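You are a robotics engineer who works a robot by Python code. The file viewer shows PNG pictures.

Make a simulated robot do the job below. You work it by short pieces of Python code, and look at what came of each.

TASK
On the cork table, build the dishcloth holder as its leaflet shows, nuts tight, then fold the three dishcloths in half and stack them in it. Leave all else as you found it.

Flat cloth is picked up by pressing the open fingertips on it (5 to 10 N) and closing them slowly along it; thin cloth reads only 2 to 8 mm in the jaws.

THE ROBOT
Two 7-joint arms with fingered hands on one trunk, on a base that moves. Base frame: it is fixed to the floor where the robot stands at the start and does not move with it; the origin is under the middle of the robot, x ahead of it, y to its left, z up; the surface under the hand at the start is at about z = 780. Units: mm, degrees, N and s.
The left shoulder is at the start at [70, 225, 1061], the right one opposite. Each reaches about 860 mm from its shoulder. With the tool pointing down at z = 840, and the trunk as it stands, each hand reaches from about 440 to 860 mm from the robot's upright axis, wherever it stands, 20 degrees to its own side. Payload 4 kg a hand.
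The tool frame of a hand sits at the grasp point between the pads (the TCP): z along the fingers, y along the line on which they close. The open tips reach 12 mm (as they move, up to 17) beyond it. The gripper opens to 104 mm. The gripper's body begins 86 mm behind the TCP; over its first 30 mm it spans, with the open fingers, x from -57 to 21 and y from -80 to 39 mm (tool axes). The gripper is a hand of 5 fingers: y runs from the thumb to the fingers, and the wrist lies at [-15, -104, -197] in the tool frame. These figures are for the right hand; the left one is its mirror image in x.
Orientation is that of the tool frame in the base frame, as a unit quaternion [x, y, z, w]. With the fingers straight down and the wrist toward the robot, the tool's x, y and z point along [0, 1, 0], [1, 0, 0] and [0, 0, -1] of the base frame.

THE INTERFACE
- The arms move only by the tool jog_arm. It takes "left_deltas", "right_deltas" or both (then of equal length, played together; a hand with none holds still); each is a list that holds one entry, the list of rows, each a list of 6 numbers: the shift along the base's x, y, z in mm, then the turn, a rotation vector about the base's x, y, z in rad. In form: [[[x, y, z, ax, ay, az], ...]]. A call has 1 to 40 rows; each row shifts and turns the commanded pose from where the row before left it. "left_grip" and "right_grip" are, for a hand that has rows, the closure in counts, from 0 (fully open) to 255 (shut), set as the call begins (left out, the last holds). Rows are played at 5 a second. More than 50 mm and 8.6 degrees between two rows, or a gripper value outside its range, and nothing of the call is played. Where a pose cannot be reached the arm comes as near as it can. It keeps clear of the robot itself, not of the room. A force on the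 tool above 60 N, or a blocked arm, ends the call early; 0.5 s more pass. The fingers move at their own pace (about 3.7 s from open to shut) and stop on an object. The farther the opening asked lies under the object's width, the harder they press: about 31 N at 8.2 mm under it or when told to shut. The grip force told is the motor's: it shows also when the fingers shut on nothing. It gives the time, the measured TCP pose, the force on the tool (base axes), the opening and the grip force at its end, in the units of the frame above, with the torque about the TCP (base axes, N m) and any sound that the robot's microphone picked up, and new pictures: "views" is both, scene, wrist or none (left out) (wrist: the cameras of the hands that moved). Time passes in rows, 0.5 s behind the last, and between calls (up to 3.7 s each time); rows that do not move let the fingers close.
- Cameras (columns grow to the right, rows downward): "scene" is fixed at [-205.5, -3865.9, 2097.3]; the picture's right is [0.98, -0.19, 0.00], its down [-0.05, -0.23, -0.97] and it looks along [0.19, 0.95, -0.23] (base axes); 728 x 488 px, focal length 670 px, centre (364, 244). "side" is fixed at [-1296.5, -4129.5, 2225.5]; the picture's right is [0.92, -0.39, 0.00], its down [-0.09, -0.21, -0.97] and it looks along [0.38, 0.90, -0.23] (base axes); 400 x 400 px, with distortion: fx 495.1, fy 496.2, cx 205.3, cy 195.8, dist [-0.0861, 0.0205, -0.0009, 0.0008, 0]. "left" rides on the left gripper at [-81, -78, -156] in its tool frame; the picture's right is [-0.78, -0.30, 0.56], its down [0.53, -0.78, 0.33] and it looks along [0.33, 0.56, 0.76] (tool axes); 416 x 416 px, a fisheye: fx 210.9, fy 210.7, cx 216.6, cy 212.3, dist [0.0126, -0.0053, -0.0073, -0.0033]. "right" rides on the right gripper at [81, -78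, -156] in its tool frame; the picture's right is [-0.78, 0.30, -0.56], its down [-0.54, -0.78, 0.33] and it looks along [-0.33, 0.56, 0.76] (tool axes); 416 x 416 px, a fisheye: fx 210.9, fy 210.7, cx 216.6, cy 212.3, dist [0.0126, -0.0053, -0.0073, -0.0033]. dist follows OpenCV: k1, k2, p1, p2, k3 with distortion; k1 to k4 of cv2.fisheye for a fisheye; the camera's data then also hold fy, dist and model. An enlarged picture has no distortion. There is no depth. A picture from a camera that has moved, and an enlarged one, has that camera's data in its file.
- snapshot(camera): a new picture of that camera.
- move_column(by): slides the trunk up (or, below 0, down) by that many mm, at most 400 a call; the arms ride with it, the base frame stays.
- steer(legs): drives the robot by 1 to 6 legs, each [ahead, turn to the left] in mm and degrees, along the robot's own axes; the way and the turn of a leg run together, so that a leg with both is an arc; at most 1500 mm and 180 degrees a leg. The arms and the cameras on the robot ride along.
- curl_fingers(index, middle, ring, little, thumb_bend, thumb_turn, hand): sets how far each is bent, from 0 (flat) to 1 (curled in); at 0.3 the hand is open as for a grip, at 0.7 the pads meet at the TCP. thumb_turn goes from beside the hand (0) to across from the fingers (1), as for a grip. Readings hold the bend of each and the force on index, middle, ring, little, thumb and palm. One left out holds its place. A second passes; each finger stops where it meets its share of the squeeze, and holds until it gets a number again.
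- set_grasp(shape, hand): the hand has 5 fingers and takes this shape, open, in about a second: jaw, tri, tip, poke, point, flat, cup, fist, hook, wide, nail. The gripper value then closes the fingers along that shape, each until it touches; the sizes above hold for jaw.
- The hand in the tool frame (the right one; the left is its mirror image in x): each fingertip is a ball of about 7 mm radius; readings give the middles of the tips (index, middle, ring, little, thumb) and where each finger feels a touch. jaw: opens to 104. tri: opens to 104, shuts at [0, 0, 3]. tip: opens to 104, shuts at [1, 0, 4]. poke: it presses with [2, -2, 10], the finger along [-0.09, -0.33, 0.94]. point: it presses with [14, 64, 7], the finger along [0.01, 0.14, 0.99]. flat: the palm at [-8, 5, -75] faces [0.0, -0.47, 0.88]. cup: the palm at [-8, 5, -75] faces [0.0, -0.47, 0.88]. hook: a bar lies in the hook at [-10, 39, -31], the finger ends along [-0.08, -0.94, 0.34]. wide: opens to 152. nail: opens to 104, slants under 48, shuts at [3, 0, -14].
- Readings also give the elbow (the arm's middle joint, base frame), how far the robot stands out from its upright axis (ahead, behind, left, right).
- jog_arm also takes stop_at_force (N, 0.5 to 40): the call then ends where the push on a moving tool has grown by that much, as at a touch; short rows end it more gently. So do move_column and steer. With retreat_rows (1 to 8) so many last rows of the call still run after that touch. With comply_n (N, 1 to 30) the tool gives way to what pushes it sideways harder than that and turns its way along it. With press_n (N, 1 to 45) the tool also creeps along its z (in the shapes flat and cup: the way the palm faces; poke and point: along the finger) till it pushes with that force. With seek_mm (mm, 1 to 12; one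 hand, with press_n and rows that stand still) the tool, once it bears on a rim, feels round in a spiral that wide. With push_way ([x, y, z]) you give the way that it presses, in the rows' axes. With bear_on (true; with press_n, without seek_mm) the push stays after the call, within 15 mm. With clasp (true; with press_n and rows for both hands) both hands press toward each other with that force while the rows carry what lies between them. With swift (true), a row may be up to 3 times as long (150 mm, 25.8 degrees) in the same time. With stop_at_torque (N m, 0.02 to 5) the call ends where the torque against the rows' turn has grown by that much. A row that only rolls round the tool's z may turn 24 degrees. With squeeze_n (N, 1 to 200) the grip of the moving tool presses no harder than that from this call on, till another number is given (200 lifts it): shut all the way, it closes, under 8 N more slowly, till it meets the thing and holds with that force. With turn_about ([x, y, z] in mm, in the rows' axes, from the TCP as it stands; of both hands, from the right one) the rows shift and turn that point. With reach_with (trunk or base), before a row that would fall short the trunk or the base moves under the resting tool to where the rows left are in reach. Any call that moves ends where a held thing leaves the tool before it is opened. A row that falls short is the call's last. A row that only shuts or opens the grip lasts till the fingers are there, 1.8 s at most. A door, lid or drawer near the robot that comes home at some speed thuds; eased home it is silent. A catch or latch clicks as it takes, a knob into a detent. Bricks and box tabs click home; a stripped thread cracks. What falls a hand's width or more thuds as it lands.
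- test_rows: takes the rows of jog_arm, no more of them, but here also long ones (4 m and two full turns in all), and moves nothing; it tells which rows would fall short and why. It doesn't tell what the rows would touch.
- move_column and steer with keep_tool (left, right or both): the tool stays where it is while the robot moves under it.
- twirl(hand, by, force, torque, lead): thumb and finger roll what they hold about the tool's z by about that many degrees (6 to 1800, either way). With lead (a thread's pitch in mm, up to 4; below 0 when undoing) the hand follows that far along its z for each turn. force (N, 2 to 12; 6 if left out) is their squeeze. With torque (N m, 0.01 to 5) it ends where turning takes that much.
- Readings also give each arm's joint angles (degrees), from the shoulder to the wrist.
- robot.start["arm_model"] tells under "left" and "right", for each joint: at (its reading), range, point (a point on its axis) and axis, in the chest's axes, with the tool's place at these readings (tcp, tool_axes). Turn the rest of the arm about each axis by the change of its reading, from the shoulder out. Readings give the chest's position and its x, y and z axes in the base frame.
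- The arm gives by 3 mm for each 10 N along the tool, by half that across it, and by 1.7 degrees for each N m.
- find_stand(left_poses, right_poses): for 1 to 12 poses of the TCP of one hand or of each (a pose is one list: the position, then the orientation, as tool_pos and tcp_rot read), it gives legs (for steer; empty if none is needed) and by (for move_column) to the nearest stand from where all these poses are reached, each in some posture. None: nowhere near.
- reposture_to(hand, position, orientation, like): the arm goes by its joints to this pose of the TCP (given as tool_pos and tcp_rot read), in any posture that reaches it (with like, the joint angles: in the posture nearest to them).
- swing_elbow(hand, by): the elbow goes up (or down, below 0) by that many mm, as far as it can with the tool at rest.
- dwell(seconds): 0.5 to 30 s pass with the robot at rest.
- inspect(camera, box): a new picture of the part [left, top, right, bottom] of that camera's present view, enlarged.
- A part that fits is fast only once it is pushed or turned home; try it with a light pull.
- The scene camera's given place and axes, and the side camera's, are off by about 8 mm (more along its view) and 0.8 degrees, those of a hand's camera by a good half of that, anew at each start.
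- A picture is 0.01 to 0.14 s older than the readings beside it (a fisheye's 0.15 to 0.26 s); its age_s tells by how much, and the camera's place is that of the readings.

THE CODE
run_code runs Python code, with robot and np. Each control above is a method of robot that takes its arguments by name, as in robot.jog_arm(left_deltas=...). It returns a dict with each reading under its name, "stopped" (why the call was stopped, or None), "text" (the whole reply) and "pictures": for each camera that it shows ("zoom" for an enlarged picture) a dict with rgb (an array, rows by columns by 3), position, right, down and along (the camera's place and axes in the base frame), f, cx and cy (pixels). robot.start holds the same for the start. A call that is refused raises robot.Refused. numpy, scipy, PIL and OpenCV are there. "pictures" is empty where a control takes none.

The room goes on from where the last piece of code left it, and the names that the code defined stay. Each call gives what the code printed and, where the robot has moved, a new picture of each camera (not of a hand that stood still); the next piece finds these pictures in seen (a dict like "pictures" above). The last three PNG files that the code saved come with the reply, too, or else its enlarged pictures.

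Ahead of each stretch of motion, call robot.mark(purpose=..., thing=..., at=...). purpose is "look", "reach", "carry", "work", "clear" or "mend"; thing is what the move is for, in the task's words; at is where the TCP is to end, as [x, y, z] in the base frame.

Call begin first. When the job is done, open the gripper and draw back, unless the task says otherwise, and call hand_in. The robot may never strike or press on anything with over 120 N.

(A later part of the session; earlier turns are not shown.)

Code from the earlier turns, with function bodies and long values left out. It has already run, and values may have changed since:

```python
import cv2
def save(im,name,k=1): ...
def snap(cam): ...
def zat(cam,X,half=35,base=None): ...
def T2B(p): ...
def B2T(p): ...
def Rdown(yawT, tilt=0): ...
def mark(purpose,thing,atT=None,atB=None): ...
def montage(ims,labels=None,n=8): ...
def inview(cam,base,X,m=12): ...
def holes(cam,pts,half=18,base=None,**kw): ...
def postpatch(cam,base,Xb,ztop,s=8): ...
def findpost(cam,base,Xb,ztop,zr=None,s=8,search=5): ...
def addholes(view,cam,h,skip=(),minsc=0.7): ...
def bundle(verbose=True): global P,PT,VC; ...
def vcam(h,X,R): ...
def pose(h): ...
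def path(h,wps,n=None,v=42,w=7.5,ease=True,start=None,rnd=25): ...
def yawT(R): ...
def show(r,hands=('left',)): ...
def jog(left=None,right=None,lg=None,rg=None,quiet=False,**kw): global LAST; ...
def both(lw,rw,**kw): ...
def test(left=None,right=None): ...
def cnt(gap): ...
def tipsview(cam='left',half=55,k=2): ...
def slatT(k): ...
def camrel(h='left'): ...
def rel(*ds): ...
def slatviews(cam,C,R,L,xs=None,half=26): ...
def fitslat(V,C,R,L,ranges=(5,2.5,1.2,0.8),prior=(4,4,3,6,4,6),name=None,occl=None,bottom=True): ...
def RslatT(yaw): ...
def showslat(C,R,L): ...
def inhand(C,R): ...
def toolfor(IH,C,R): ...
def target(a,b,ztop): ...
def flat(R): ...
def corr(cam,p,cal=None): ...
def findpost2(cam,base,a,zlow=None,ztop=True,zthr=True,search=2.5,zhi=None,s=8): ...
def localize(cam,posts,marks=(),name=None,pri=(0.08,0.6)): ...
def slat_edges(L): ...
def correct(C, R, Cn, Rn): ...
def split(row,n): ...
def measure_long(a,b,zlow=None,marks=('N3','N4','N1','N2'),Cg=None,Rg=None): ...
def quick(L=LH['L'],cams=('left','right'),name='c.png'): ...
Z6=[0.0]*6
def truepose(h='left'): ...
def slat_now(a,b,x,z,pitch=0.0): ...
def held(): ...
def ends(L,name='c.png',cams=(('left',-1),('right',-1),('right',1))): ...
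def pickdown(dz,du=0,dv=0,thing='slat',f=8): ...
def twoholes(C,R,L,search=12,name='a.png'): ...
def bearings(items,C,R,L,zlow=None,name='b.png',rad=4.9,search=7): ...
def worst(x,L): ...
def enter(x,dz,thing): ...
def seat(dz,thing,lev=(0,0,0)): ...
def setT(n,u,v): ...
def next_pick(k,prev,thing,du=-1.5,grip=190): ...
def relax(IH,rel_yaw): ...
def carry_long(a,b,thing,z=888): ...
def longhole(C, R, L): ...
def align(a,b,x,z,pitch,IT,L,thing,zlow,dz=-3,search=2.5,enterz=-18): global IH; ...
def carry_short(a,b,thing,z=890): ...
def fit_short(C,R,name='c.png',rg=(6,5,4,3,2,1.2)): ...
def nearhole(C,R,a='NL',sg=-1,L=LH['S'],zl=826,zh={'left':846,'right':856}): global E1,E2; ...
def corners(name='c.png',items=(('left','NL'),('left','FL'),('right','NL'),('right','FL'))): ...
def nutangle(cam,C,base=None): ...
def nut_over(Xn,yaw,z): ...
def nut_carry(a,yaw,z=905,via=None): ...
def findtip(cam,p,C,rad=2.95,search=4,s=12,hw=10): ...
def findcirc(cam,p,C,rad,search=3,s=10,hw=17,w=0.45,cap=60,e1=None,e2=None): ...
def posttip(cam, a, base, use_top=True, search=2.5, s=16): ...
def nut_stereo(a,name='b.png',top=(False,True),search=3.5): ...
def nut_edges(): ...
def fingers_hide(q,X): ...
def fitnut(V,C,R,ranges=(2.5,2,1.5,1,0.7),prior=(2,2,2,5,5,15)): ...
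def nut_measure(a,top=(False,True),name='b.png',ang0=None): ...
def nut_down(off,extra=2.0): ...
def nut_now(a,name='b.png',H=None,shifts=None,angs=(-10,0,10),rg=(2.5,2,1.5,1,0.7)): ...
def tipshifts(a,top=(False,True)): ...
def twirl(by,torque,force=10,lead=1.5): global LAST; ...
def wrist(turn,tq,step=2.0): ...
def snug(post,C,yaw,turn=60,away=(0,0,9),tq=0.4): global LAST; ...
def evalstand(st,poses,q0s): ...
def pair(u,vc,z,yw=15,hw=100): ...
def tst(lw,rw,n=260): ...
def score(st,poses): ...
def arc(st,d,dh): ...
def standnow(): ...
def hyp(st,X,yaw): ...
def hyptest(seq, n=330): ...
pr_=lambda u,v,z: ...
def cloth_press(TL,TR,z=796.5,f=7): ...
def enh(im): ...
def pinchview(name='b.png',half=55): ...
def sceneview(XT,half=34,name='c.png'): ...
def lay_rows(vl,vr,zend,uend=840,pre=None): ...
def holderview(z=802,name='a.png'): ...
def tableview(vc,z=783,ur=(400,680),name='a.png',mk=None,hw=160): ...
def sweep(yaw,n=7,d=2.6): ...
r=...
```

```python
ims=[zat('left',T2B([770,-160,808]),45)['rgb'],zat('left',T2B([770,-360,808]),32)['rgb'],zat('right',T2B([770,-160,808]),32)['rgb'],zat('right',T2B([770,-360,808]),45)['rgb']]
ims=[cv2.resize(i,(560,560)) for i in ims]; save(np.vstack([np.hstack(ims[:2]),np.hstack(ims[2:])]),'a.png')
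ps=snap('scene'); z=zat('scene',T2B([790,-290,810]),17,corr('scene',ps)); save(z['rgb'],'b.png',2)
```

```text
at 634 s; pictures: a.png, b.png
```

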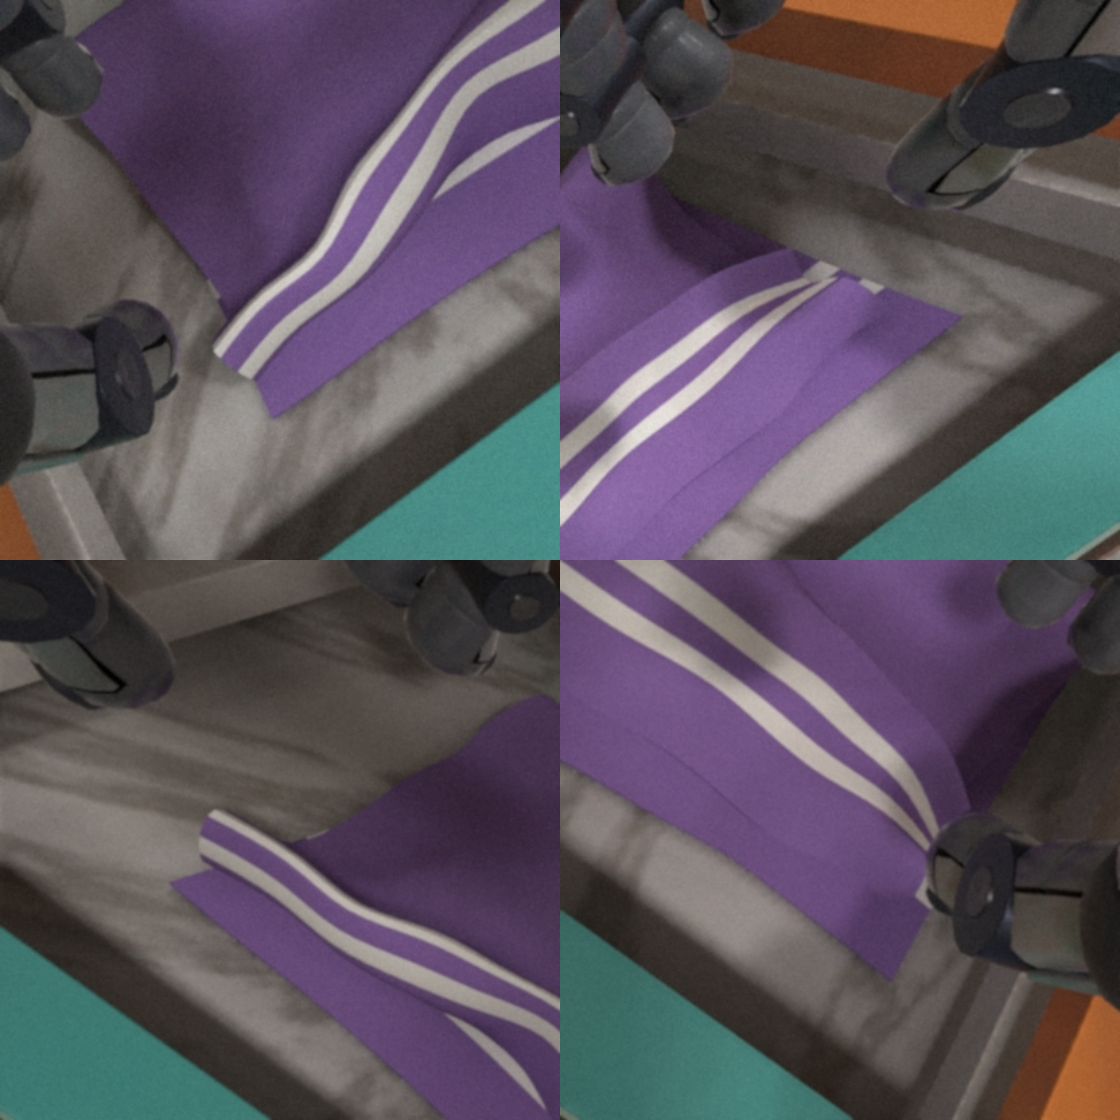

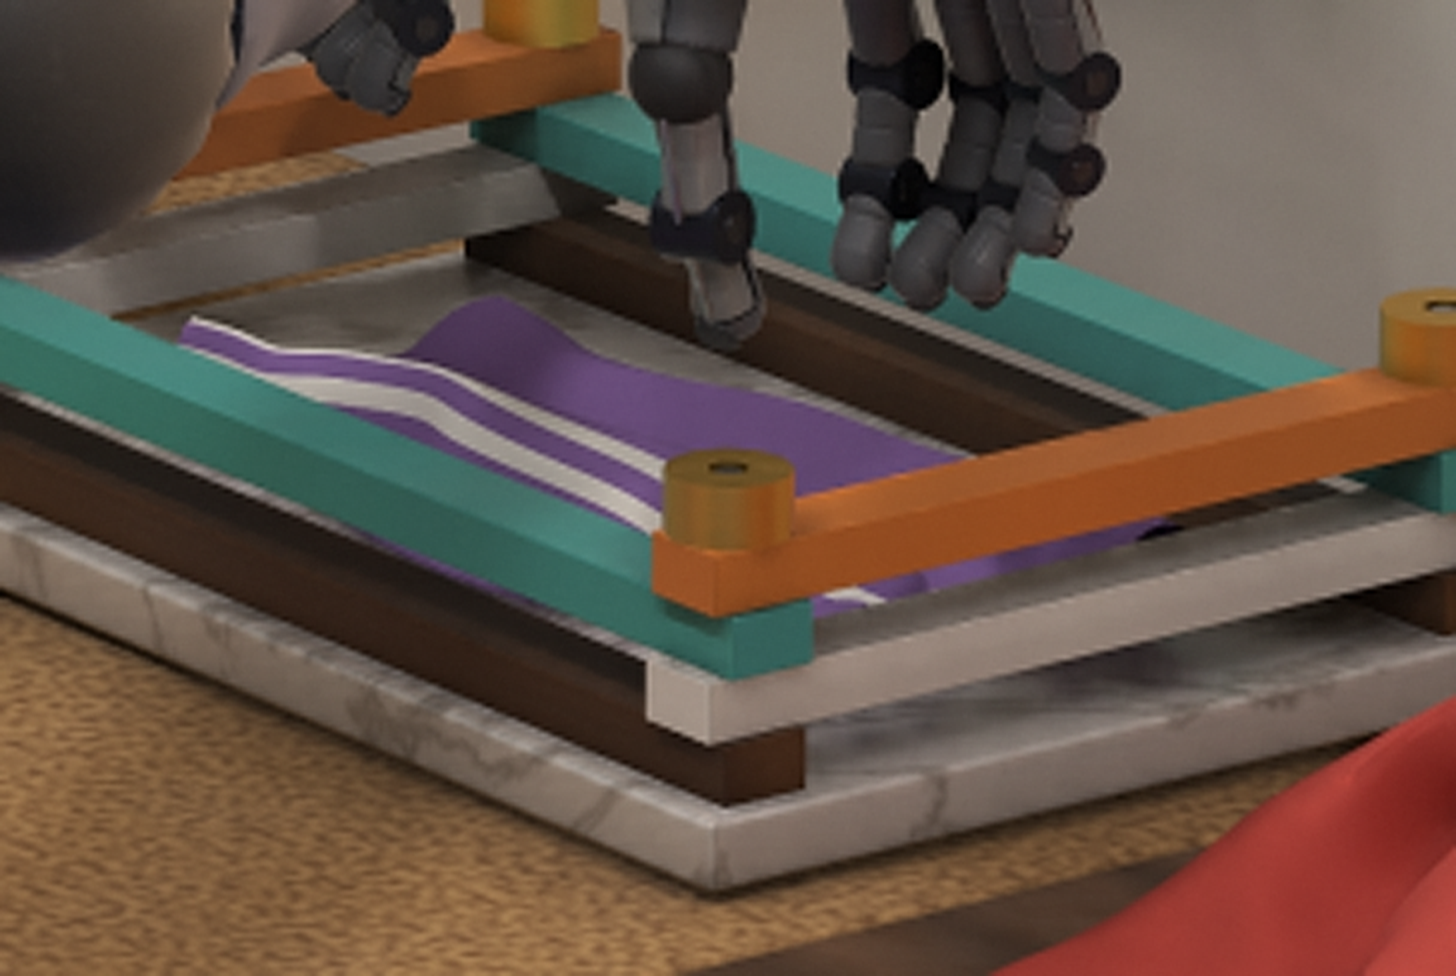

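```python
mark('work','dishcloth',atT=[750,-160,819])
pts=[(806,850),(812,826),(800,819),(752,818.5),(748,830),(748,880)]
a,b=both([(T2B([u,-160,z]),Rdown(-13)) for u,z in pts],[(T2B([u,-344,z]),Rdown(13)) for u,z in pts],v=11,rnd=6)
t=test(a,b); print(len(a))
if t['text'].startswith('every'):
    r=jog(a,b,lg=cnt(14),rg=cnt(14))
```

```text
every row is in reach
left fingertips at the last pose, as now bent (base frame): [[776.0, 143.0, 877.0], [773.0, 160.0, 877.0], [770.0, 176.0, 881.0], [769.0, 191.0, 893.0], [727.0, 140.0, 878.0]]
right fingertips at the last pose, as now bent (base frame): [[839.0, -6.0, 876.0], [849.0, -19.0, 876.0], [859.0, -33.0, 880.0], [870.0, -44.0, 892.0], [803.0, -39.0, 877.0]]
21
t 638.7 stopped None []
left T [ 748.2 -159.9  880.3] yaw -12.45 zax [-0.003  0.001 -1.   ] F [-0.1  0.8 -0.6] gap 13.4 gf 0.2 ff [0.0, 0.0, 0.1, 0.1, 0.0, 0.0]
   tips [[-6.1, 14.0, 4.2], [10.7, 14.4, 4.0], [27.0, 15.2, -0.1], [42.7, 16.1, -11.4], [0.5, -13.8, 3.2]] q [102.0, 29.0, -102.0, 102.0, 62.0, -74.0, 82.0] elb [ 611.  183. 1117.] chestz 1061.3
right T [ 747.8 -344.7  879.8] yaw 13.0 zax [-0.003 -0.003 -1.   ] F [0.9 0.1 0.6] gap 14.6 gf 0.0 ff [0.0, 0.0, 0.0, 0.1, 0.0, 0.1]
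   tips [[5.8, 13.7, 4.1], [-10.9, 14.0, 4.0], [-27.9, 15.6, 0.3], [-41.3, 17.2, -12.3], [-0.1, -15.5, 3.3]] q [86.0, 36.0, -82.0, 90.0, -110.0, 63.0, -151.0] elb [ 396. -558. 1046.] chestz 1061.3
at 639 s; pictures: scene, right, left, side
```

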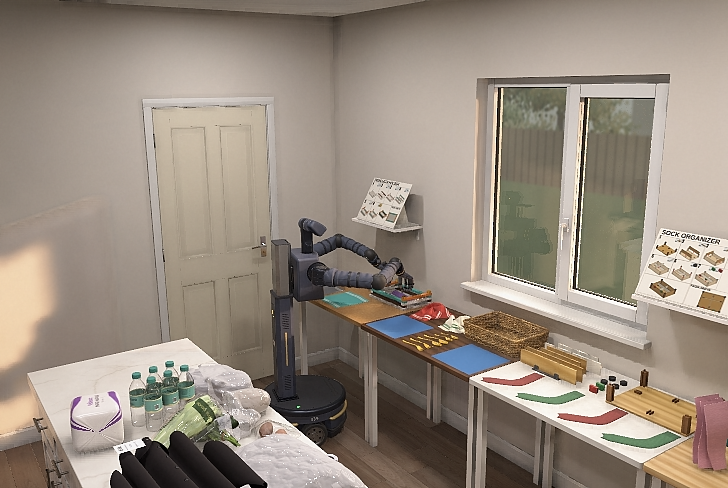

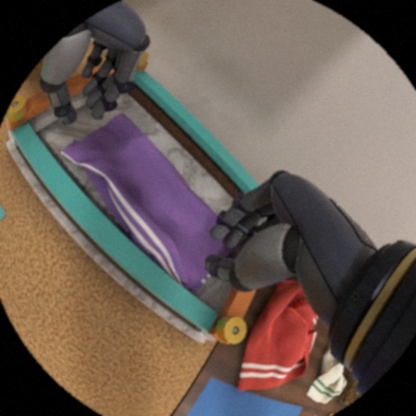

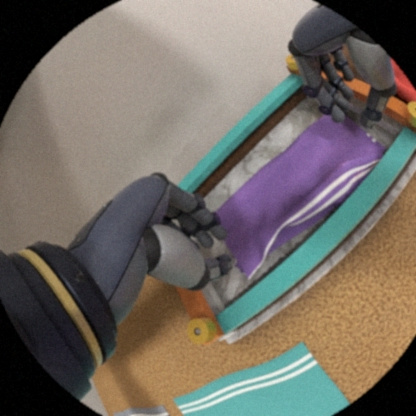

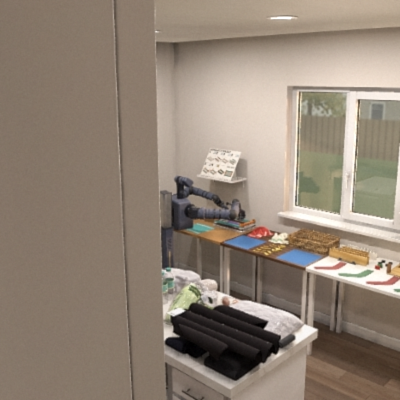

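```python
holderview(803); ps=snap('scene'); z=zat('scene',T2B([790,-270,810]),19,corr('scene',ps)); save(z['rgb'],'b.png',2)
```

```text
at 639 s; pictures: a.png, b.png
```

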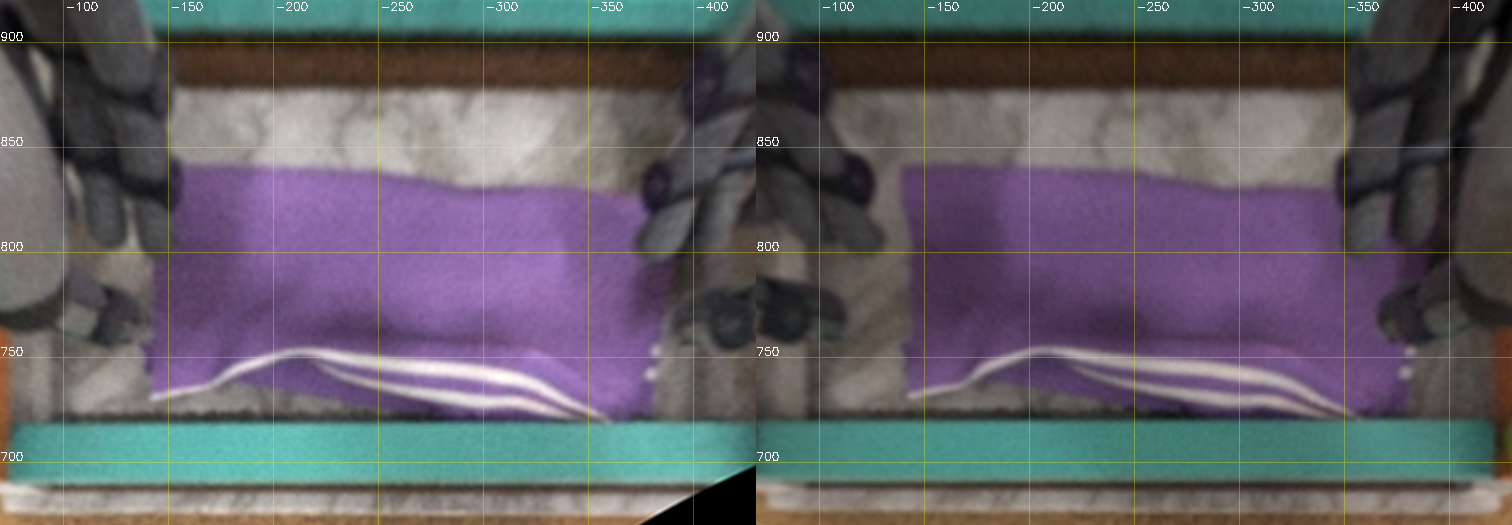

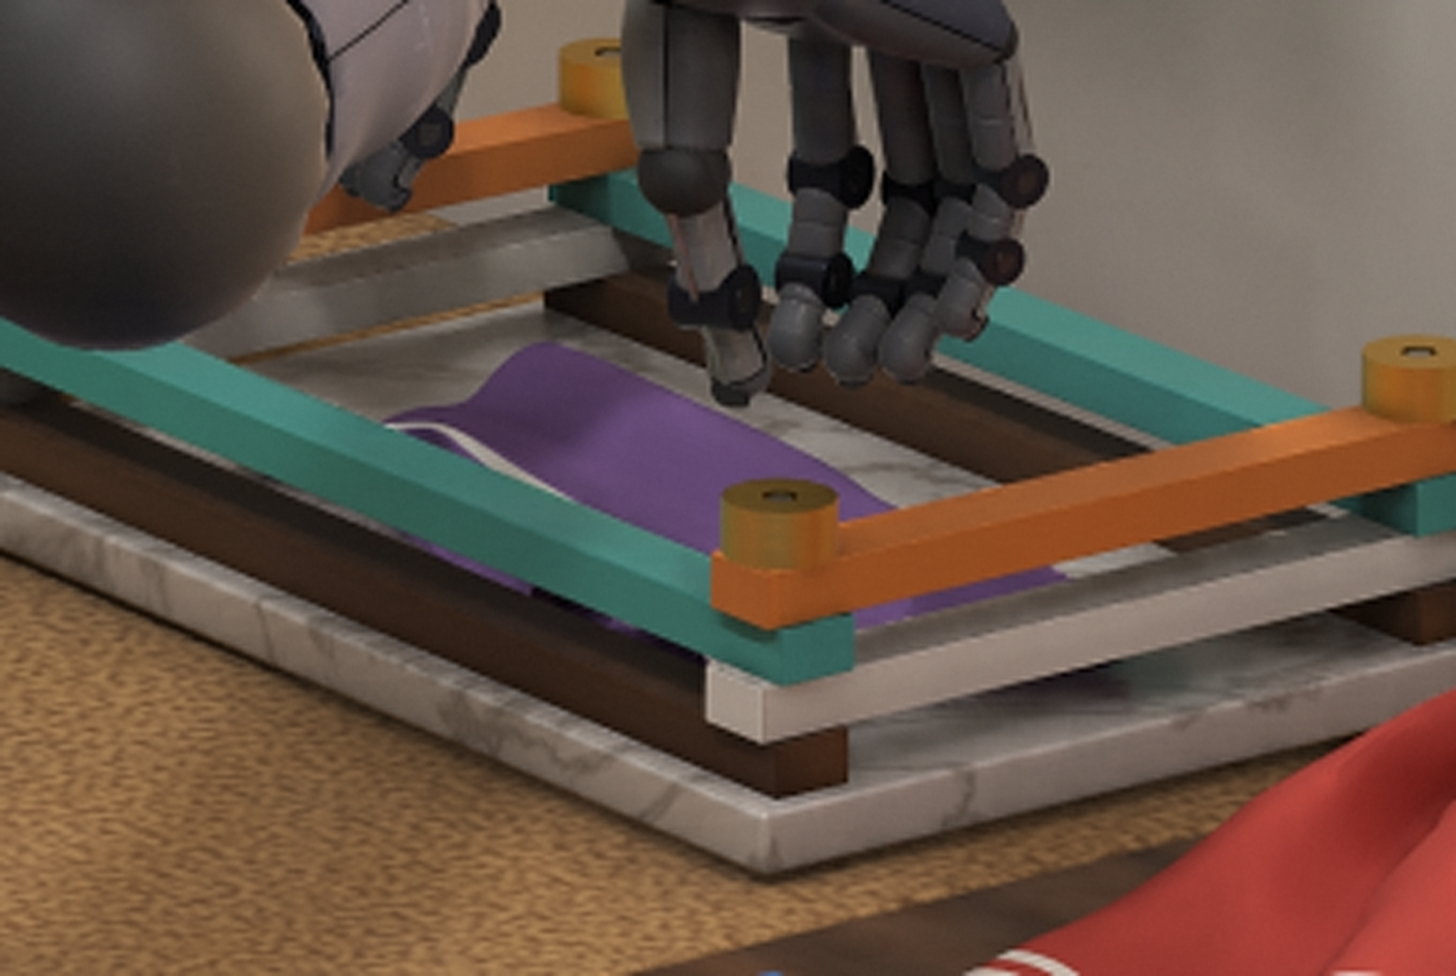

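```python
XL,XR=T2B([818,-161,815]),T2B([805,-346,815]); mark('mend','dishcloth',atB=XL)
a,b=both([(XL+[0,0,45],None),(XL+[0,0,12],None),(XL,None)],[(XR+[0,0,45],None),(XR+[0,0,12],None),(XR,None)],v=14,rnd=8)
t=test(a,b); print(len(a))
if t['text'].startswith('every'):
    r=jog(a,b,lg=cnt(46),rg=cnt(46))
```

```text
every row is in reach
left fingertips at the last pose, as now bent (base frame): [[831.0, 168.0, 811.0], [828.0, 184.0, 811.0], [826.0, 200.0, 815.0], [824.0, 216.0, 827.0], [802.0, 169.0, 812.0]]
right fingertips at the last pose, as now bent (base frame): [[884.0, 10.0, 811.0], [894.0, -4.0, 811.0], [905.0, -17.0, 815.0], [915.0, -28.0, 827.0], [864.0, -12.0, 812.0]]
11
t 641.3 stopped None []
left T [ 818.  -161.   814.5] yaw -12.45 zax [-0.003  0.001 -1.   ] F [0.4 0.3 0.3] gap 45.1 gf 0.0 ff [0.0, 0.1, 0.0, 0.0, 0.0, 0.0]
   tips [[-5.9, 30.4, 3.4], [10.8, 30.2, 3.1], [26.8, 31.5, 0.1], [42.1, 32.1, -11.7], [0.8, -30.8, 3.7]] q [94.0, 26.0, -105.0, 86.0, 58.0, -63.0, 75.0] elb [ 619.  162. 1080.] chestz 1062.7
right T [ 805.4 -345.6  814.6] yaw 13.0 zax [-0.003 -0.003 -1.   ] F [-0.1  0.7  0.7] gap 45.6 gf 0.0 ff [0.0, 0.1, 0.0, 0.0, 0.1, 0.1]
   tips [[5.3, 30.9, 3.7], [-11.0, 30.3, 3.8], [-28.0, 30.1, 0.1], [-42.3, 32.4, -11.6], [-0.5, -31.4, 2.9]] q [81.0, 27.0, -83.0, 72.0, -111.0, 55.0, -159.0] elb [ 429. -520. 1017.] chestz 1062.7
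at 641 s; pictures: scene, right, left, side
```

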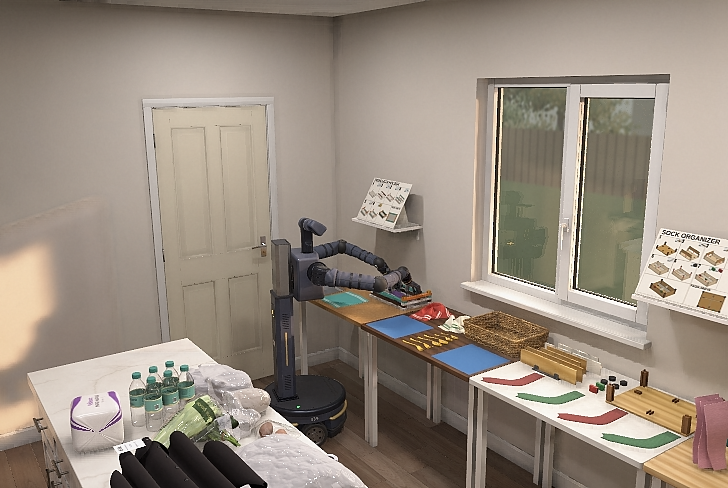

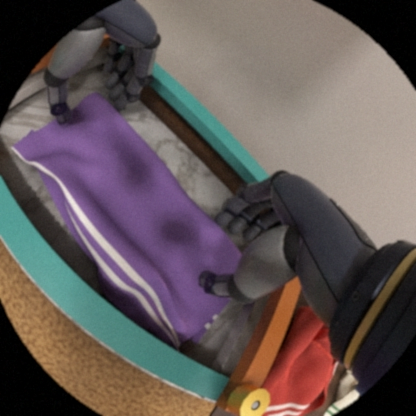

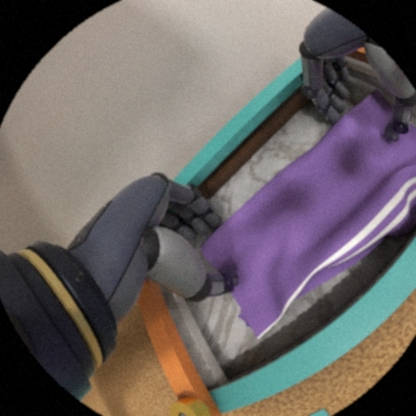

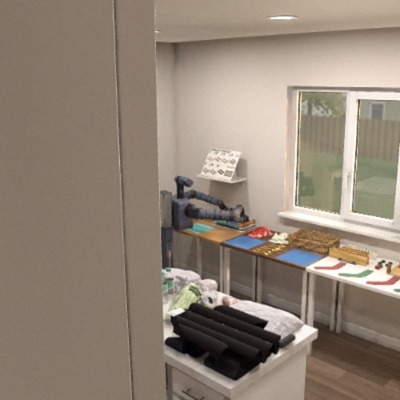

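```python
holderview(808); pinchview(half=45)
```

```text
at 641 s; pictures: a.png, b.png
```

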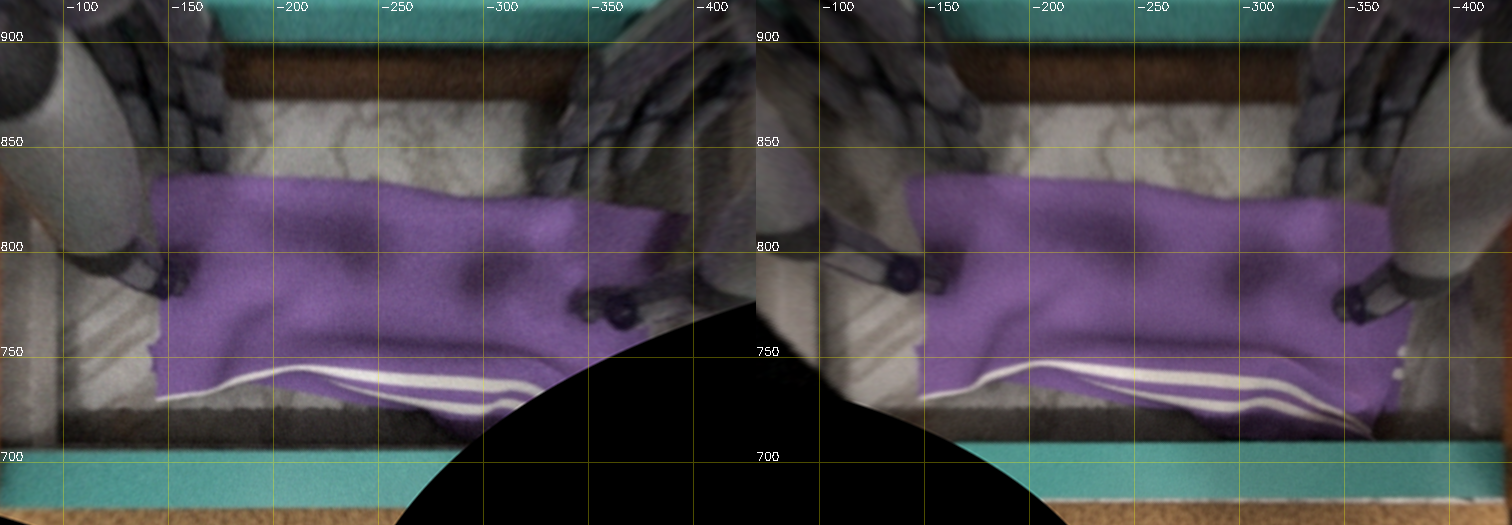

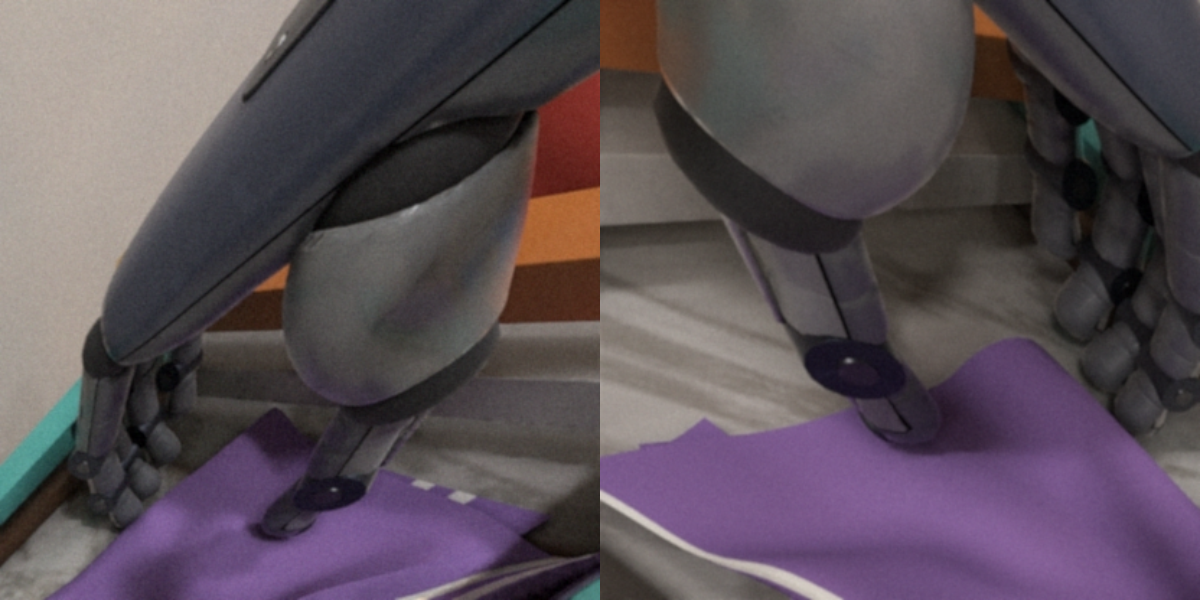

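```python
mark('mend','dishcloth',atT=[836,-165,814.5])
r=jog(sweep(-13,7,2.7)+[Z6]*2,sweep(13,7,2.7)+[Z6]*2,lg=255,rg=255,squeeze_n=20)
```

```text
t 644.2 stopped None []
left T [ 836.3 -165.8  815.2] yaw -12.61 zax [-0.003  0.001 -1.   ] F [-1.2 -1.   1.2] gap 0.0 gf 20.3 ff [0.1, 0.0, 0.0, 0.1, 0.0, 0.0]
   tips [[-6.7, 4.0, 5.2], [12.6, -0.9, 4.1], [27.7, -0.8, -0.4], [42.6, 0.8, -11.7], [0.0, -5.6, 3.7]] q [94.0, 24.0, -104.0, 81.0, 60.0, -61.0, 71.0] elb [ 620.  152. 1077.] chestz 1062.7
right T [ 824.  -341.5  815.3] yaw 13.0 zax [-0.003 -0.003 -1.   ] F [0.6 0.9 1.6] gap 0.0 gf 19.8 ff [0.1, 0.0, 0.0, 0.0, 0.0, 0.1]
   tips [[5.5, 2.7, 3.9], [-12.3, 2.8, 4.5], [-28.2, -0.1, 0.9], [-41.8, 3.0, -12.5], [0.3, -9.1, 4.8]] q [81.0, 23.0, -83.0, 66.0, -109.0, 54.0, -162.0] elb [ 441. -503. 1017.] chestz 1062.7
at 644 s; pictures: scene, right, left, side
```

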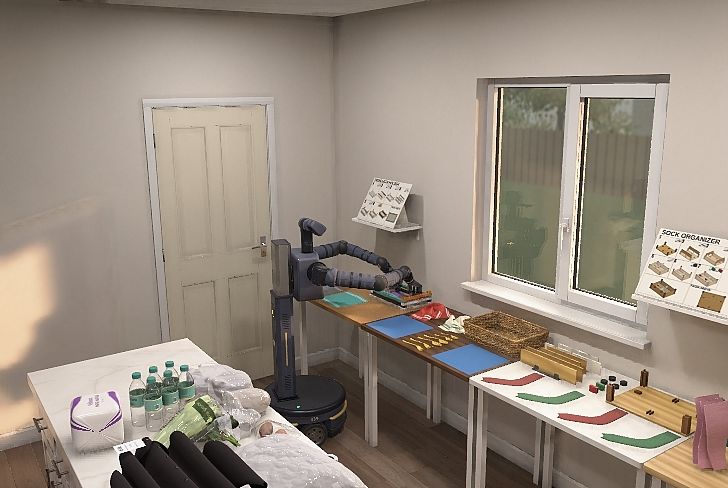

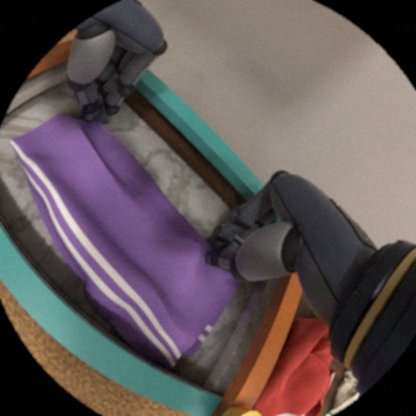

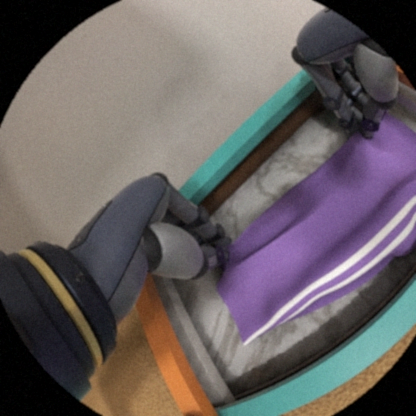

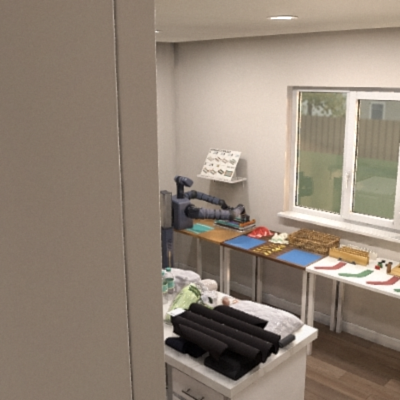

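```python
holderview(805); pinchview(half=45)
```

```text
at 644 s; pictures: a.png, b.png
```

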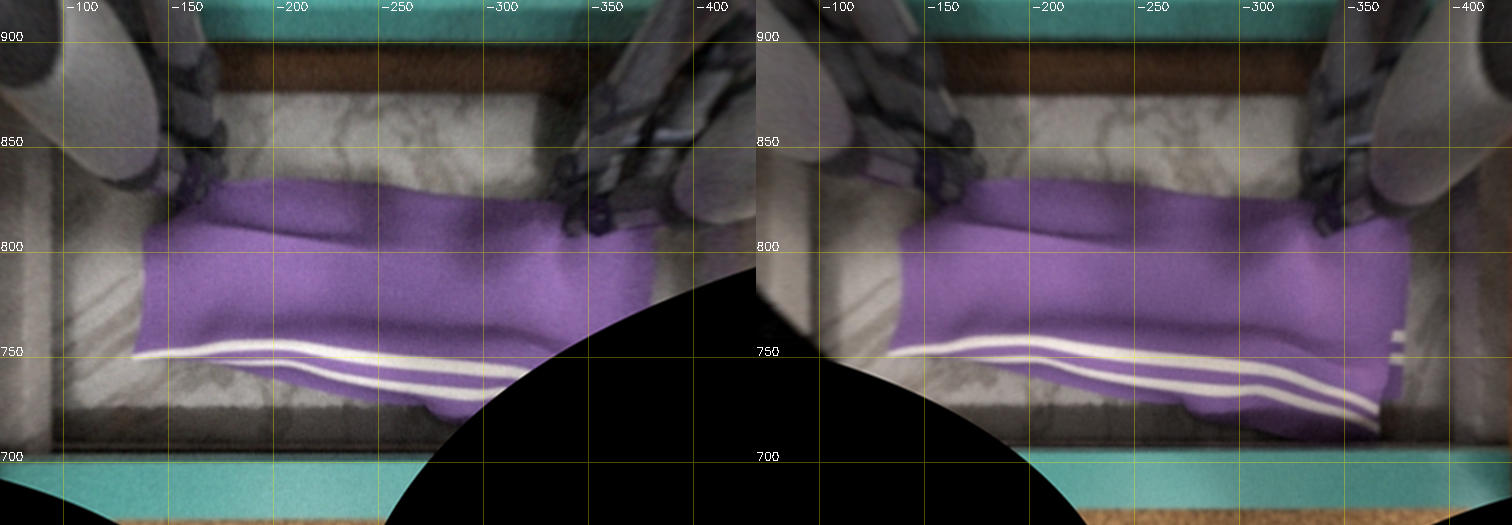

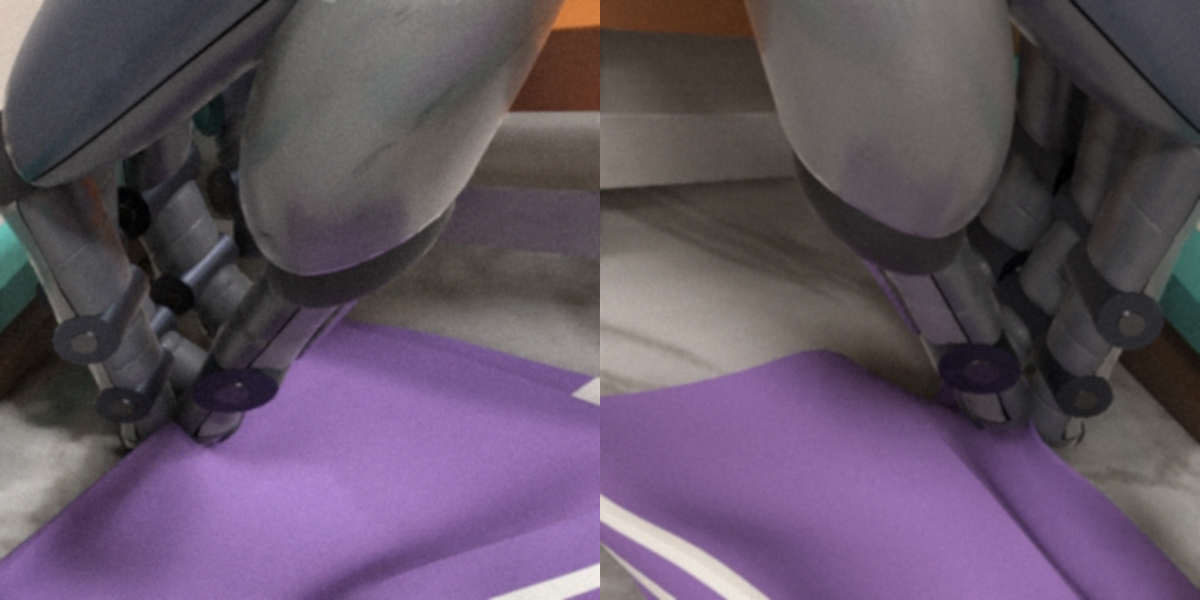

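```python
L=[(832,-165,835),(795,-161,885),(742,-156,945)]; Rr=[(822,-342,835),(790,-341,885),(742,-339,945)]
a,b=both([(T2B(p),None) for p in L],[(T2B(p),None) for p in Rr],v=14,rnd=12)
t=test(a,b); print(len(a))
if t['text'].startswith('every'):
    mark('mend','dishcloth',atT=L[-1]); r=jog(a,b)
```

```text
every row is in reach
left fingertips at the last pose, as now bent (base frame): [[749.0, 141.0, 940.0], [741.0, 159.0, 941.0], [738.0, 174.0, 945.0], [738.0, 188.0, 957.0], [738.0, 146.0, 942.0]]
right fingertips at the last pose, as now bent (base frame): [[814.0, -16.0, 941.0], [824.0, -29.0, 940.0], [832.0, -45.0, 944.0], [842.0, -55.0, 957.0], [808.0, -26.0, 941.0]]
14
t 647.5 stopped None []
left T [ 741.8 -156.4  945.6] yaw -12.45 zax [-0.001 -0.003 -1.   ] F [ 0.2 -3.9 -1.8] gap 0.0 gf 20.4 ff [0.0, 0.0, 0.0, 0.0, 0.1, 0.0]
   tips [[-6.7, 4.0, 5.2], [12.6, -0.9, 4.1], [27.7, -0.8, -0.4], [42.6, 0.8, -11.7], [0.0, -5.6, 3.7]] q [108.0, 30.0, -99.0, 102.0, 69.0, -78.0, 78.0] elb [ 602.  189. 1153.] chestz 1062.9
right T [ 741.9 -337.2  944.4] yaw 13.0 zax [ 0.  0. -1.] F [ 0.2  3.7 -0.1] gap 0.0 gf 20.1 ff [0.0, 0.0, 0.1, 0.0, 0.0, 0.1]
   tips [[7.4, 1.8, 4.0], [-10.1, -5.8, 2.2], [-28.2, -0.1, 0.9], [-41.8, 3.0, -12.5], [-0.4, -5.9, 3.3]] q [92.0, 35.0, -79.0, 90.0, -105.0, 69.0, -151.0] elb [ 398. -556. 1077.] chestz 1062.9
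at 648 s; pictures: scene, right, left, side
```

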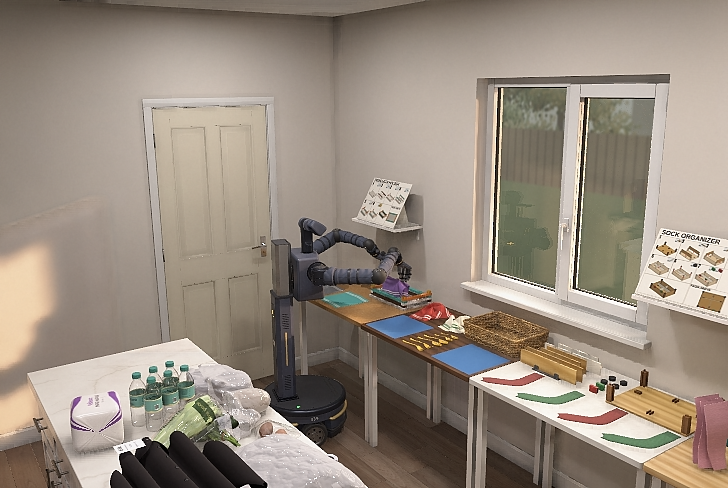

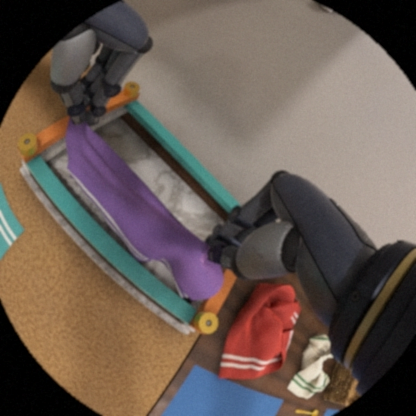

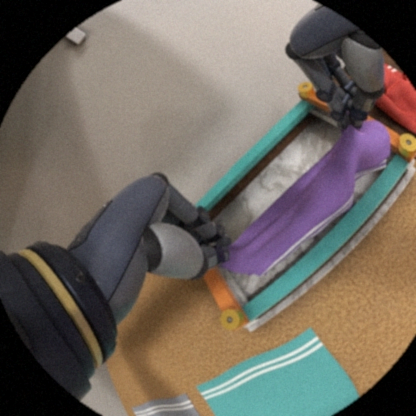

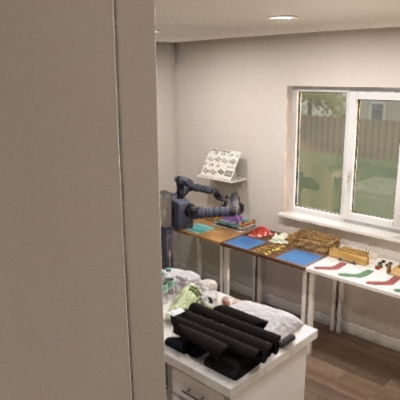

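```python
sceneview([760,-247,870],24)
save(np.hstack([cv2.resize(snap(c)['rgb'],(760,760),interpolation=cv2.INTER_CUBIC) for c in ('left','right')]),'b.png')
```

```text
at 649 s; pictures: c.png, b.png
```

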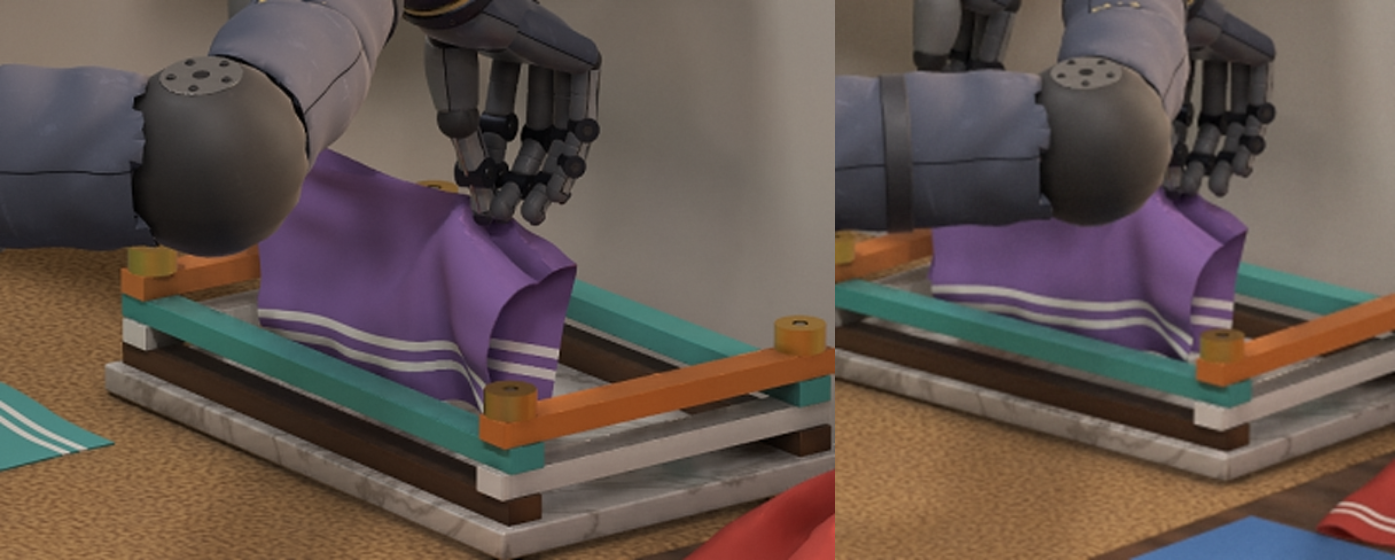

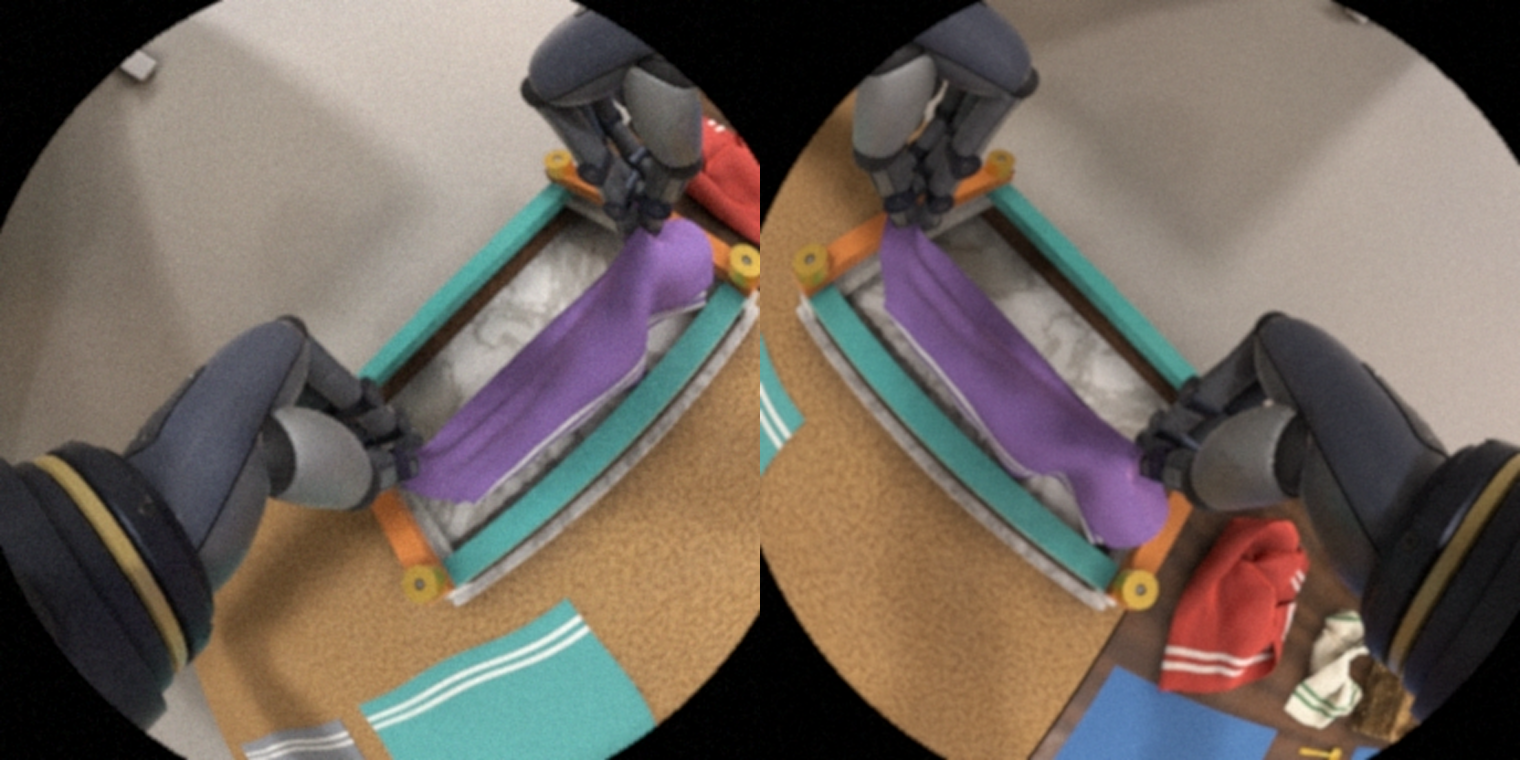

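```python
L=[(748,-160,920),(795,-160,868),(828,-160,836),(846,-160,821)]; Rr=[(750,-335,920),(797,-335,868),(830,-335,836),(848,-335,821)]
a,b=both([(T2B(p),None) for p in L],[(T2B(p),None) for p in Rr],v=13,rnd=12)
t=test(a,b); print(len(a))
if t['text'].startswith('every'):
    mark('carry','dishcloth',atT=L[-1]); r=jog(a,b)
```

```text
every row is in reach
left fingertips at the last pose, as now bent (base frame): [[847.0, 178.0, 816.0], [839.0, 197.0, 816.0], [836.0, 211.0, 820.0], [835.0, 226.0, 832.0], [836.0, 183.0, 817.0]]
right fingertips at the last pose, as now bent (base frame): [[910.0, 29.0, 818.0], [914.0, 11.0, 820.0], [928.0, -1.0, 821.0], [938.0, -11.0, 834.0], [908.0, 19.0, 819.0]]
15
t 652.1 stopped None []
left T [ 846.7 -159.6  820.1] yaw -12.61 zax [-0.003  0.001 -1.   ] F [-0.5 -0.1  0.8] gap 0.0 gf 19.7 ff [0.1, 0.0, 0.0, 0.0, 0.0, 0.2]
   tips [[-6.7, 4.0, 5.2], [12.6, -0.9, 4.1], [27.7, -0.8, -0.4], [42.6, 0.8, -11.7], [0.0, -5.6, 3.7]] q [94.0, 24.0, -104.0, 79.0, 61.0, -61.0, 69.0] elb [ 619.  154. 1078.] chestz 1062.0
right T [ 847.7 -335.8  821.3] yaw 13.0 zax [-0.002 -0.001 -1.   ] F [-0.1  1.2  0.9] gap 0.0 gf 20.5 ff [0.0, 0.0, 0.0, 0.0, 0.0, 0.0]
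   tips [[7.4, 1.8, 4.0], [-10.1, -5.8, 2.2], [-28.2, -0.1, 0.9], [-41.8, 3.0, -12.5], [0.2, -4.9, 2.6]] q [82.0, 18.0, -82.0, 58.0, -107.0, 54.0, -167.0] elb [ 457. -479. 1020.] chestz 1062.0
at 652 s; pictures: scene, right, left, side
```

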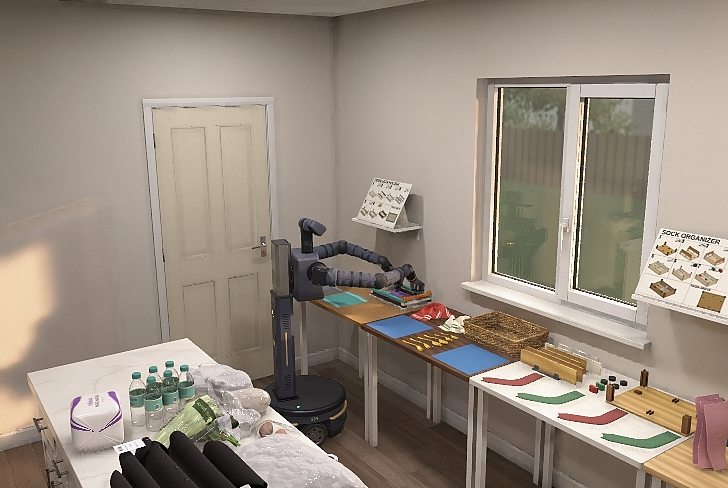

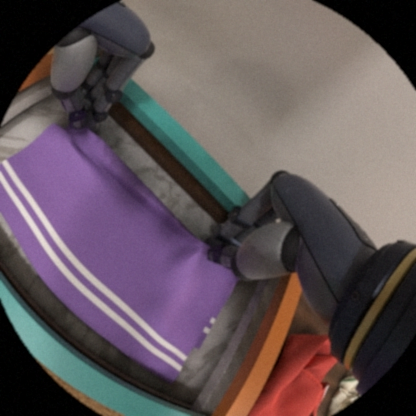

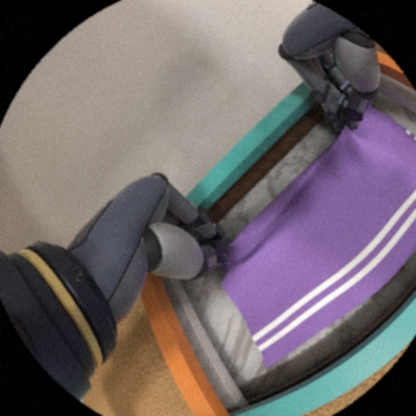

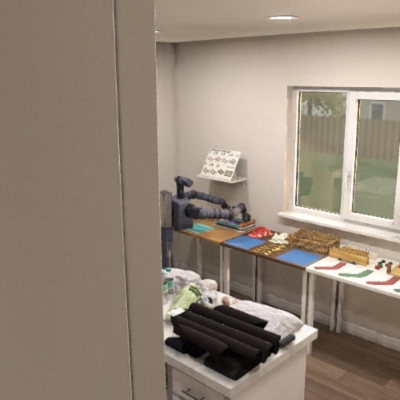

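```python
holderview(802); sceneview([796,-247,830],24)
```

```text
at 652 s; pictures: a.png, c.png
```

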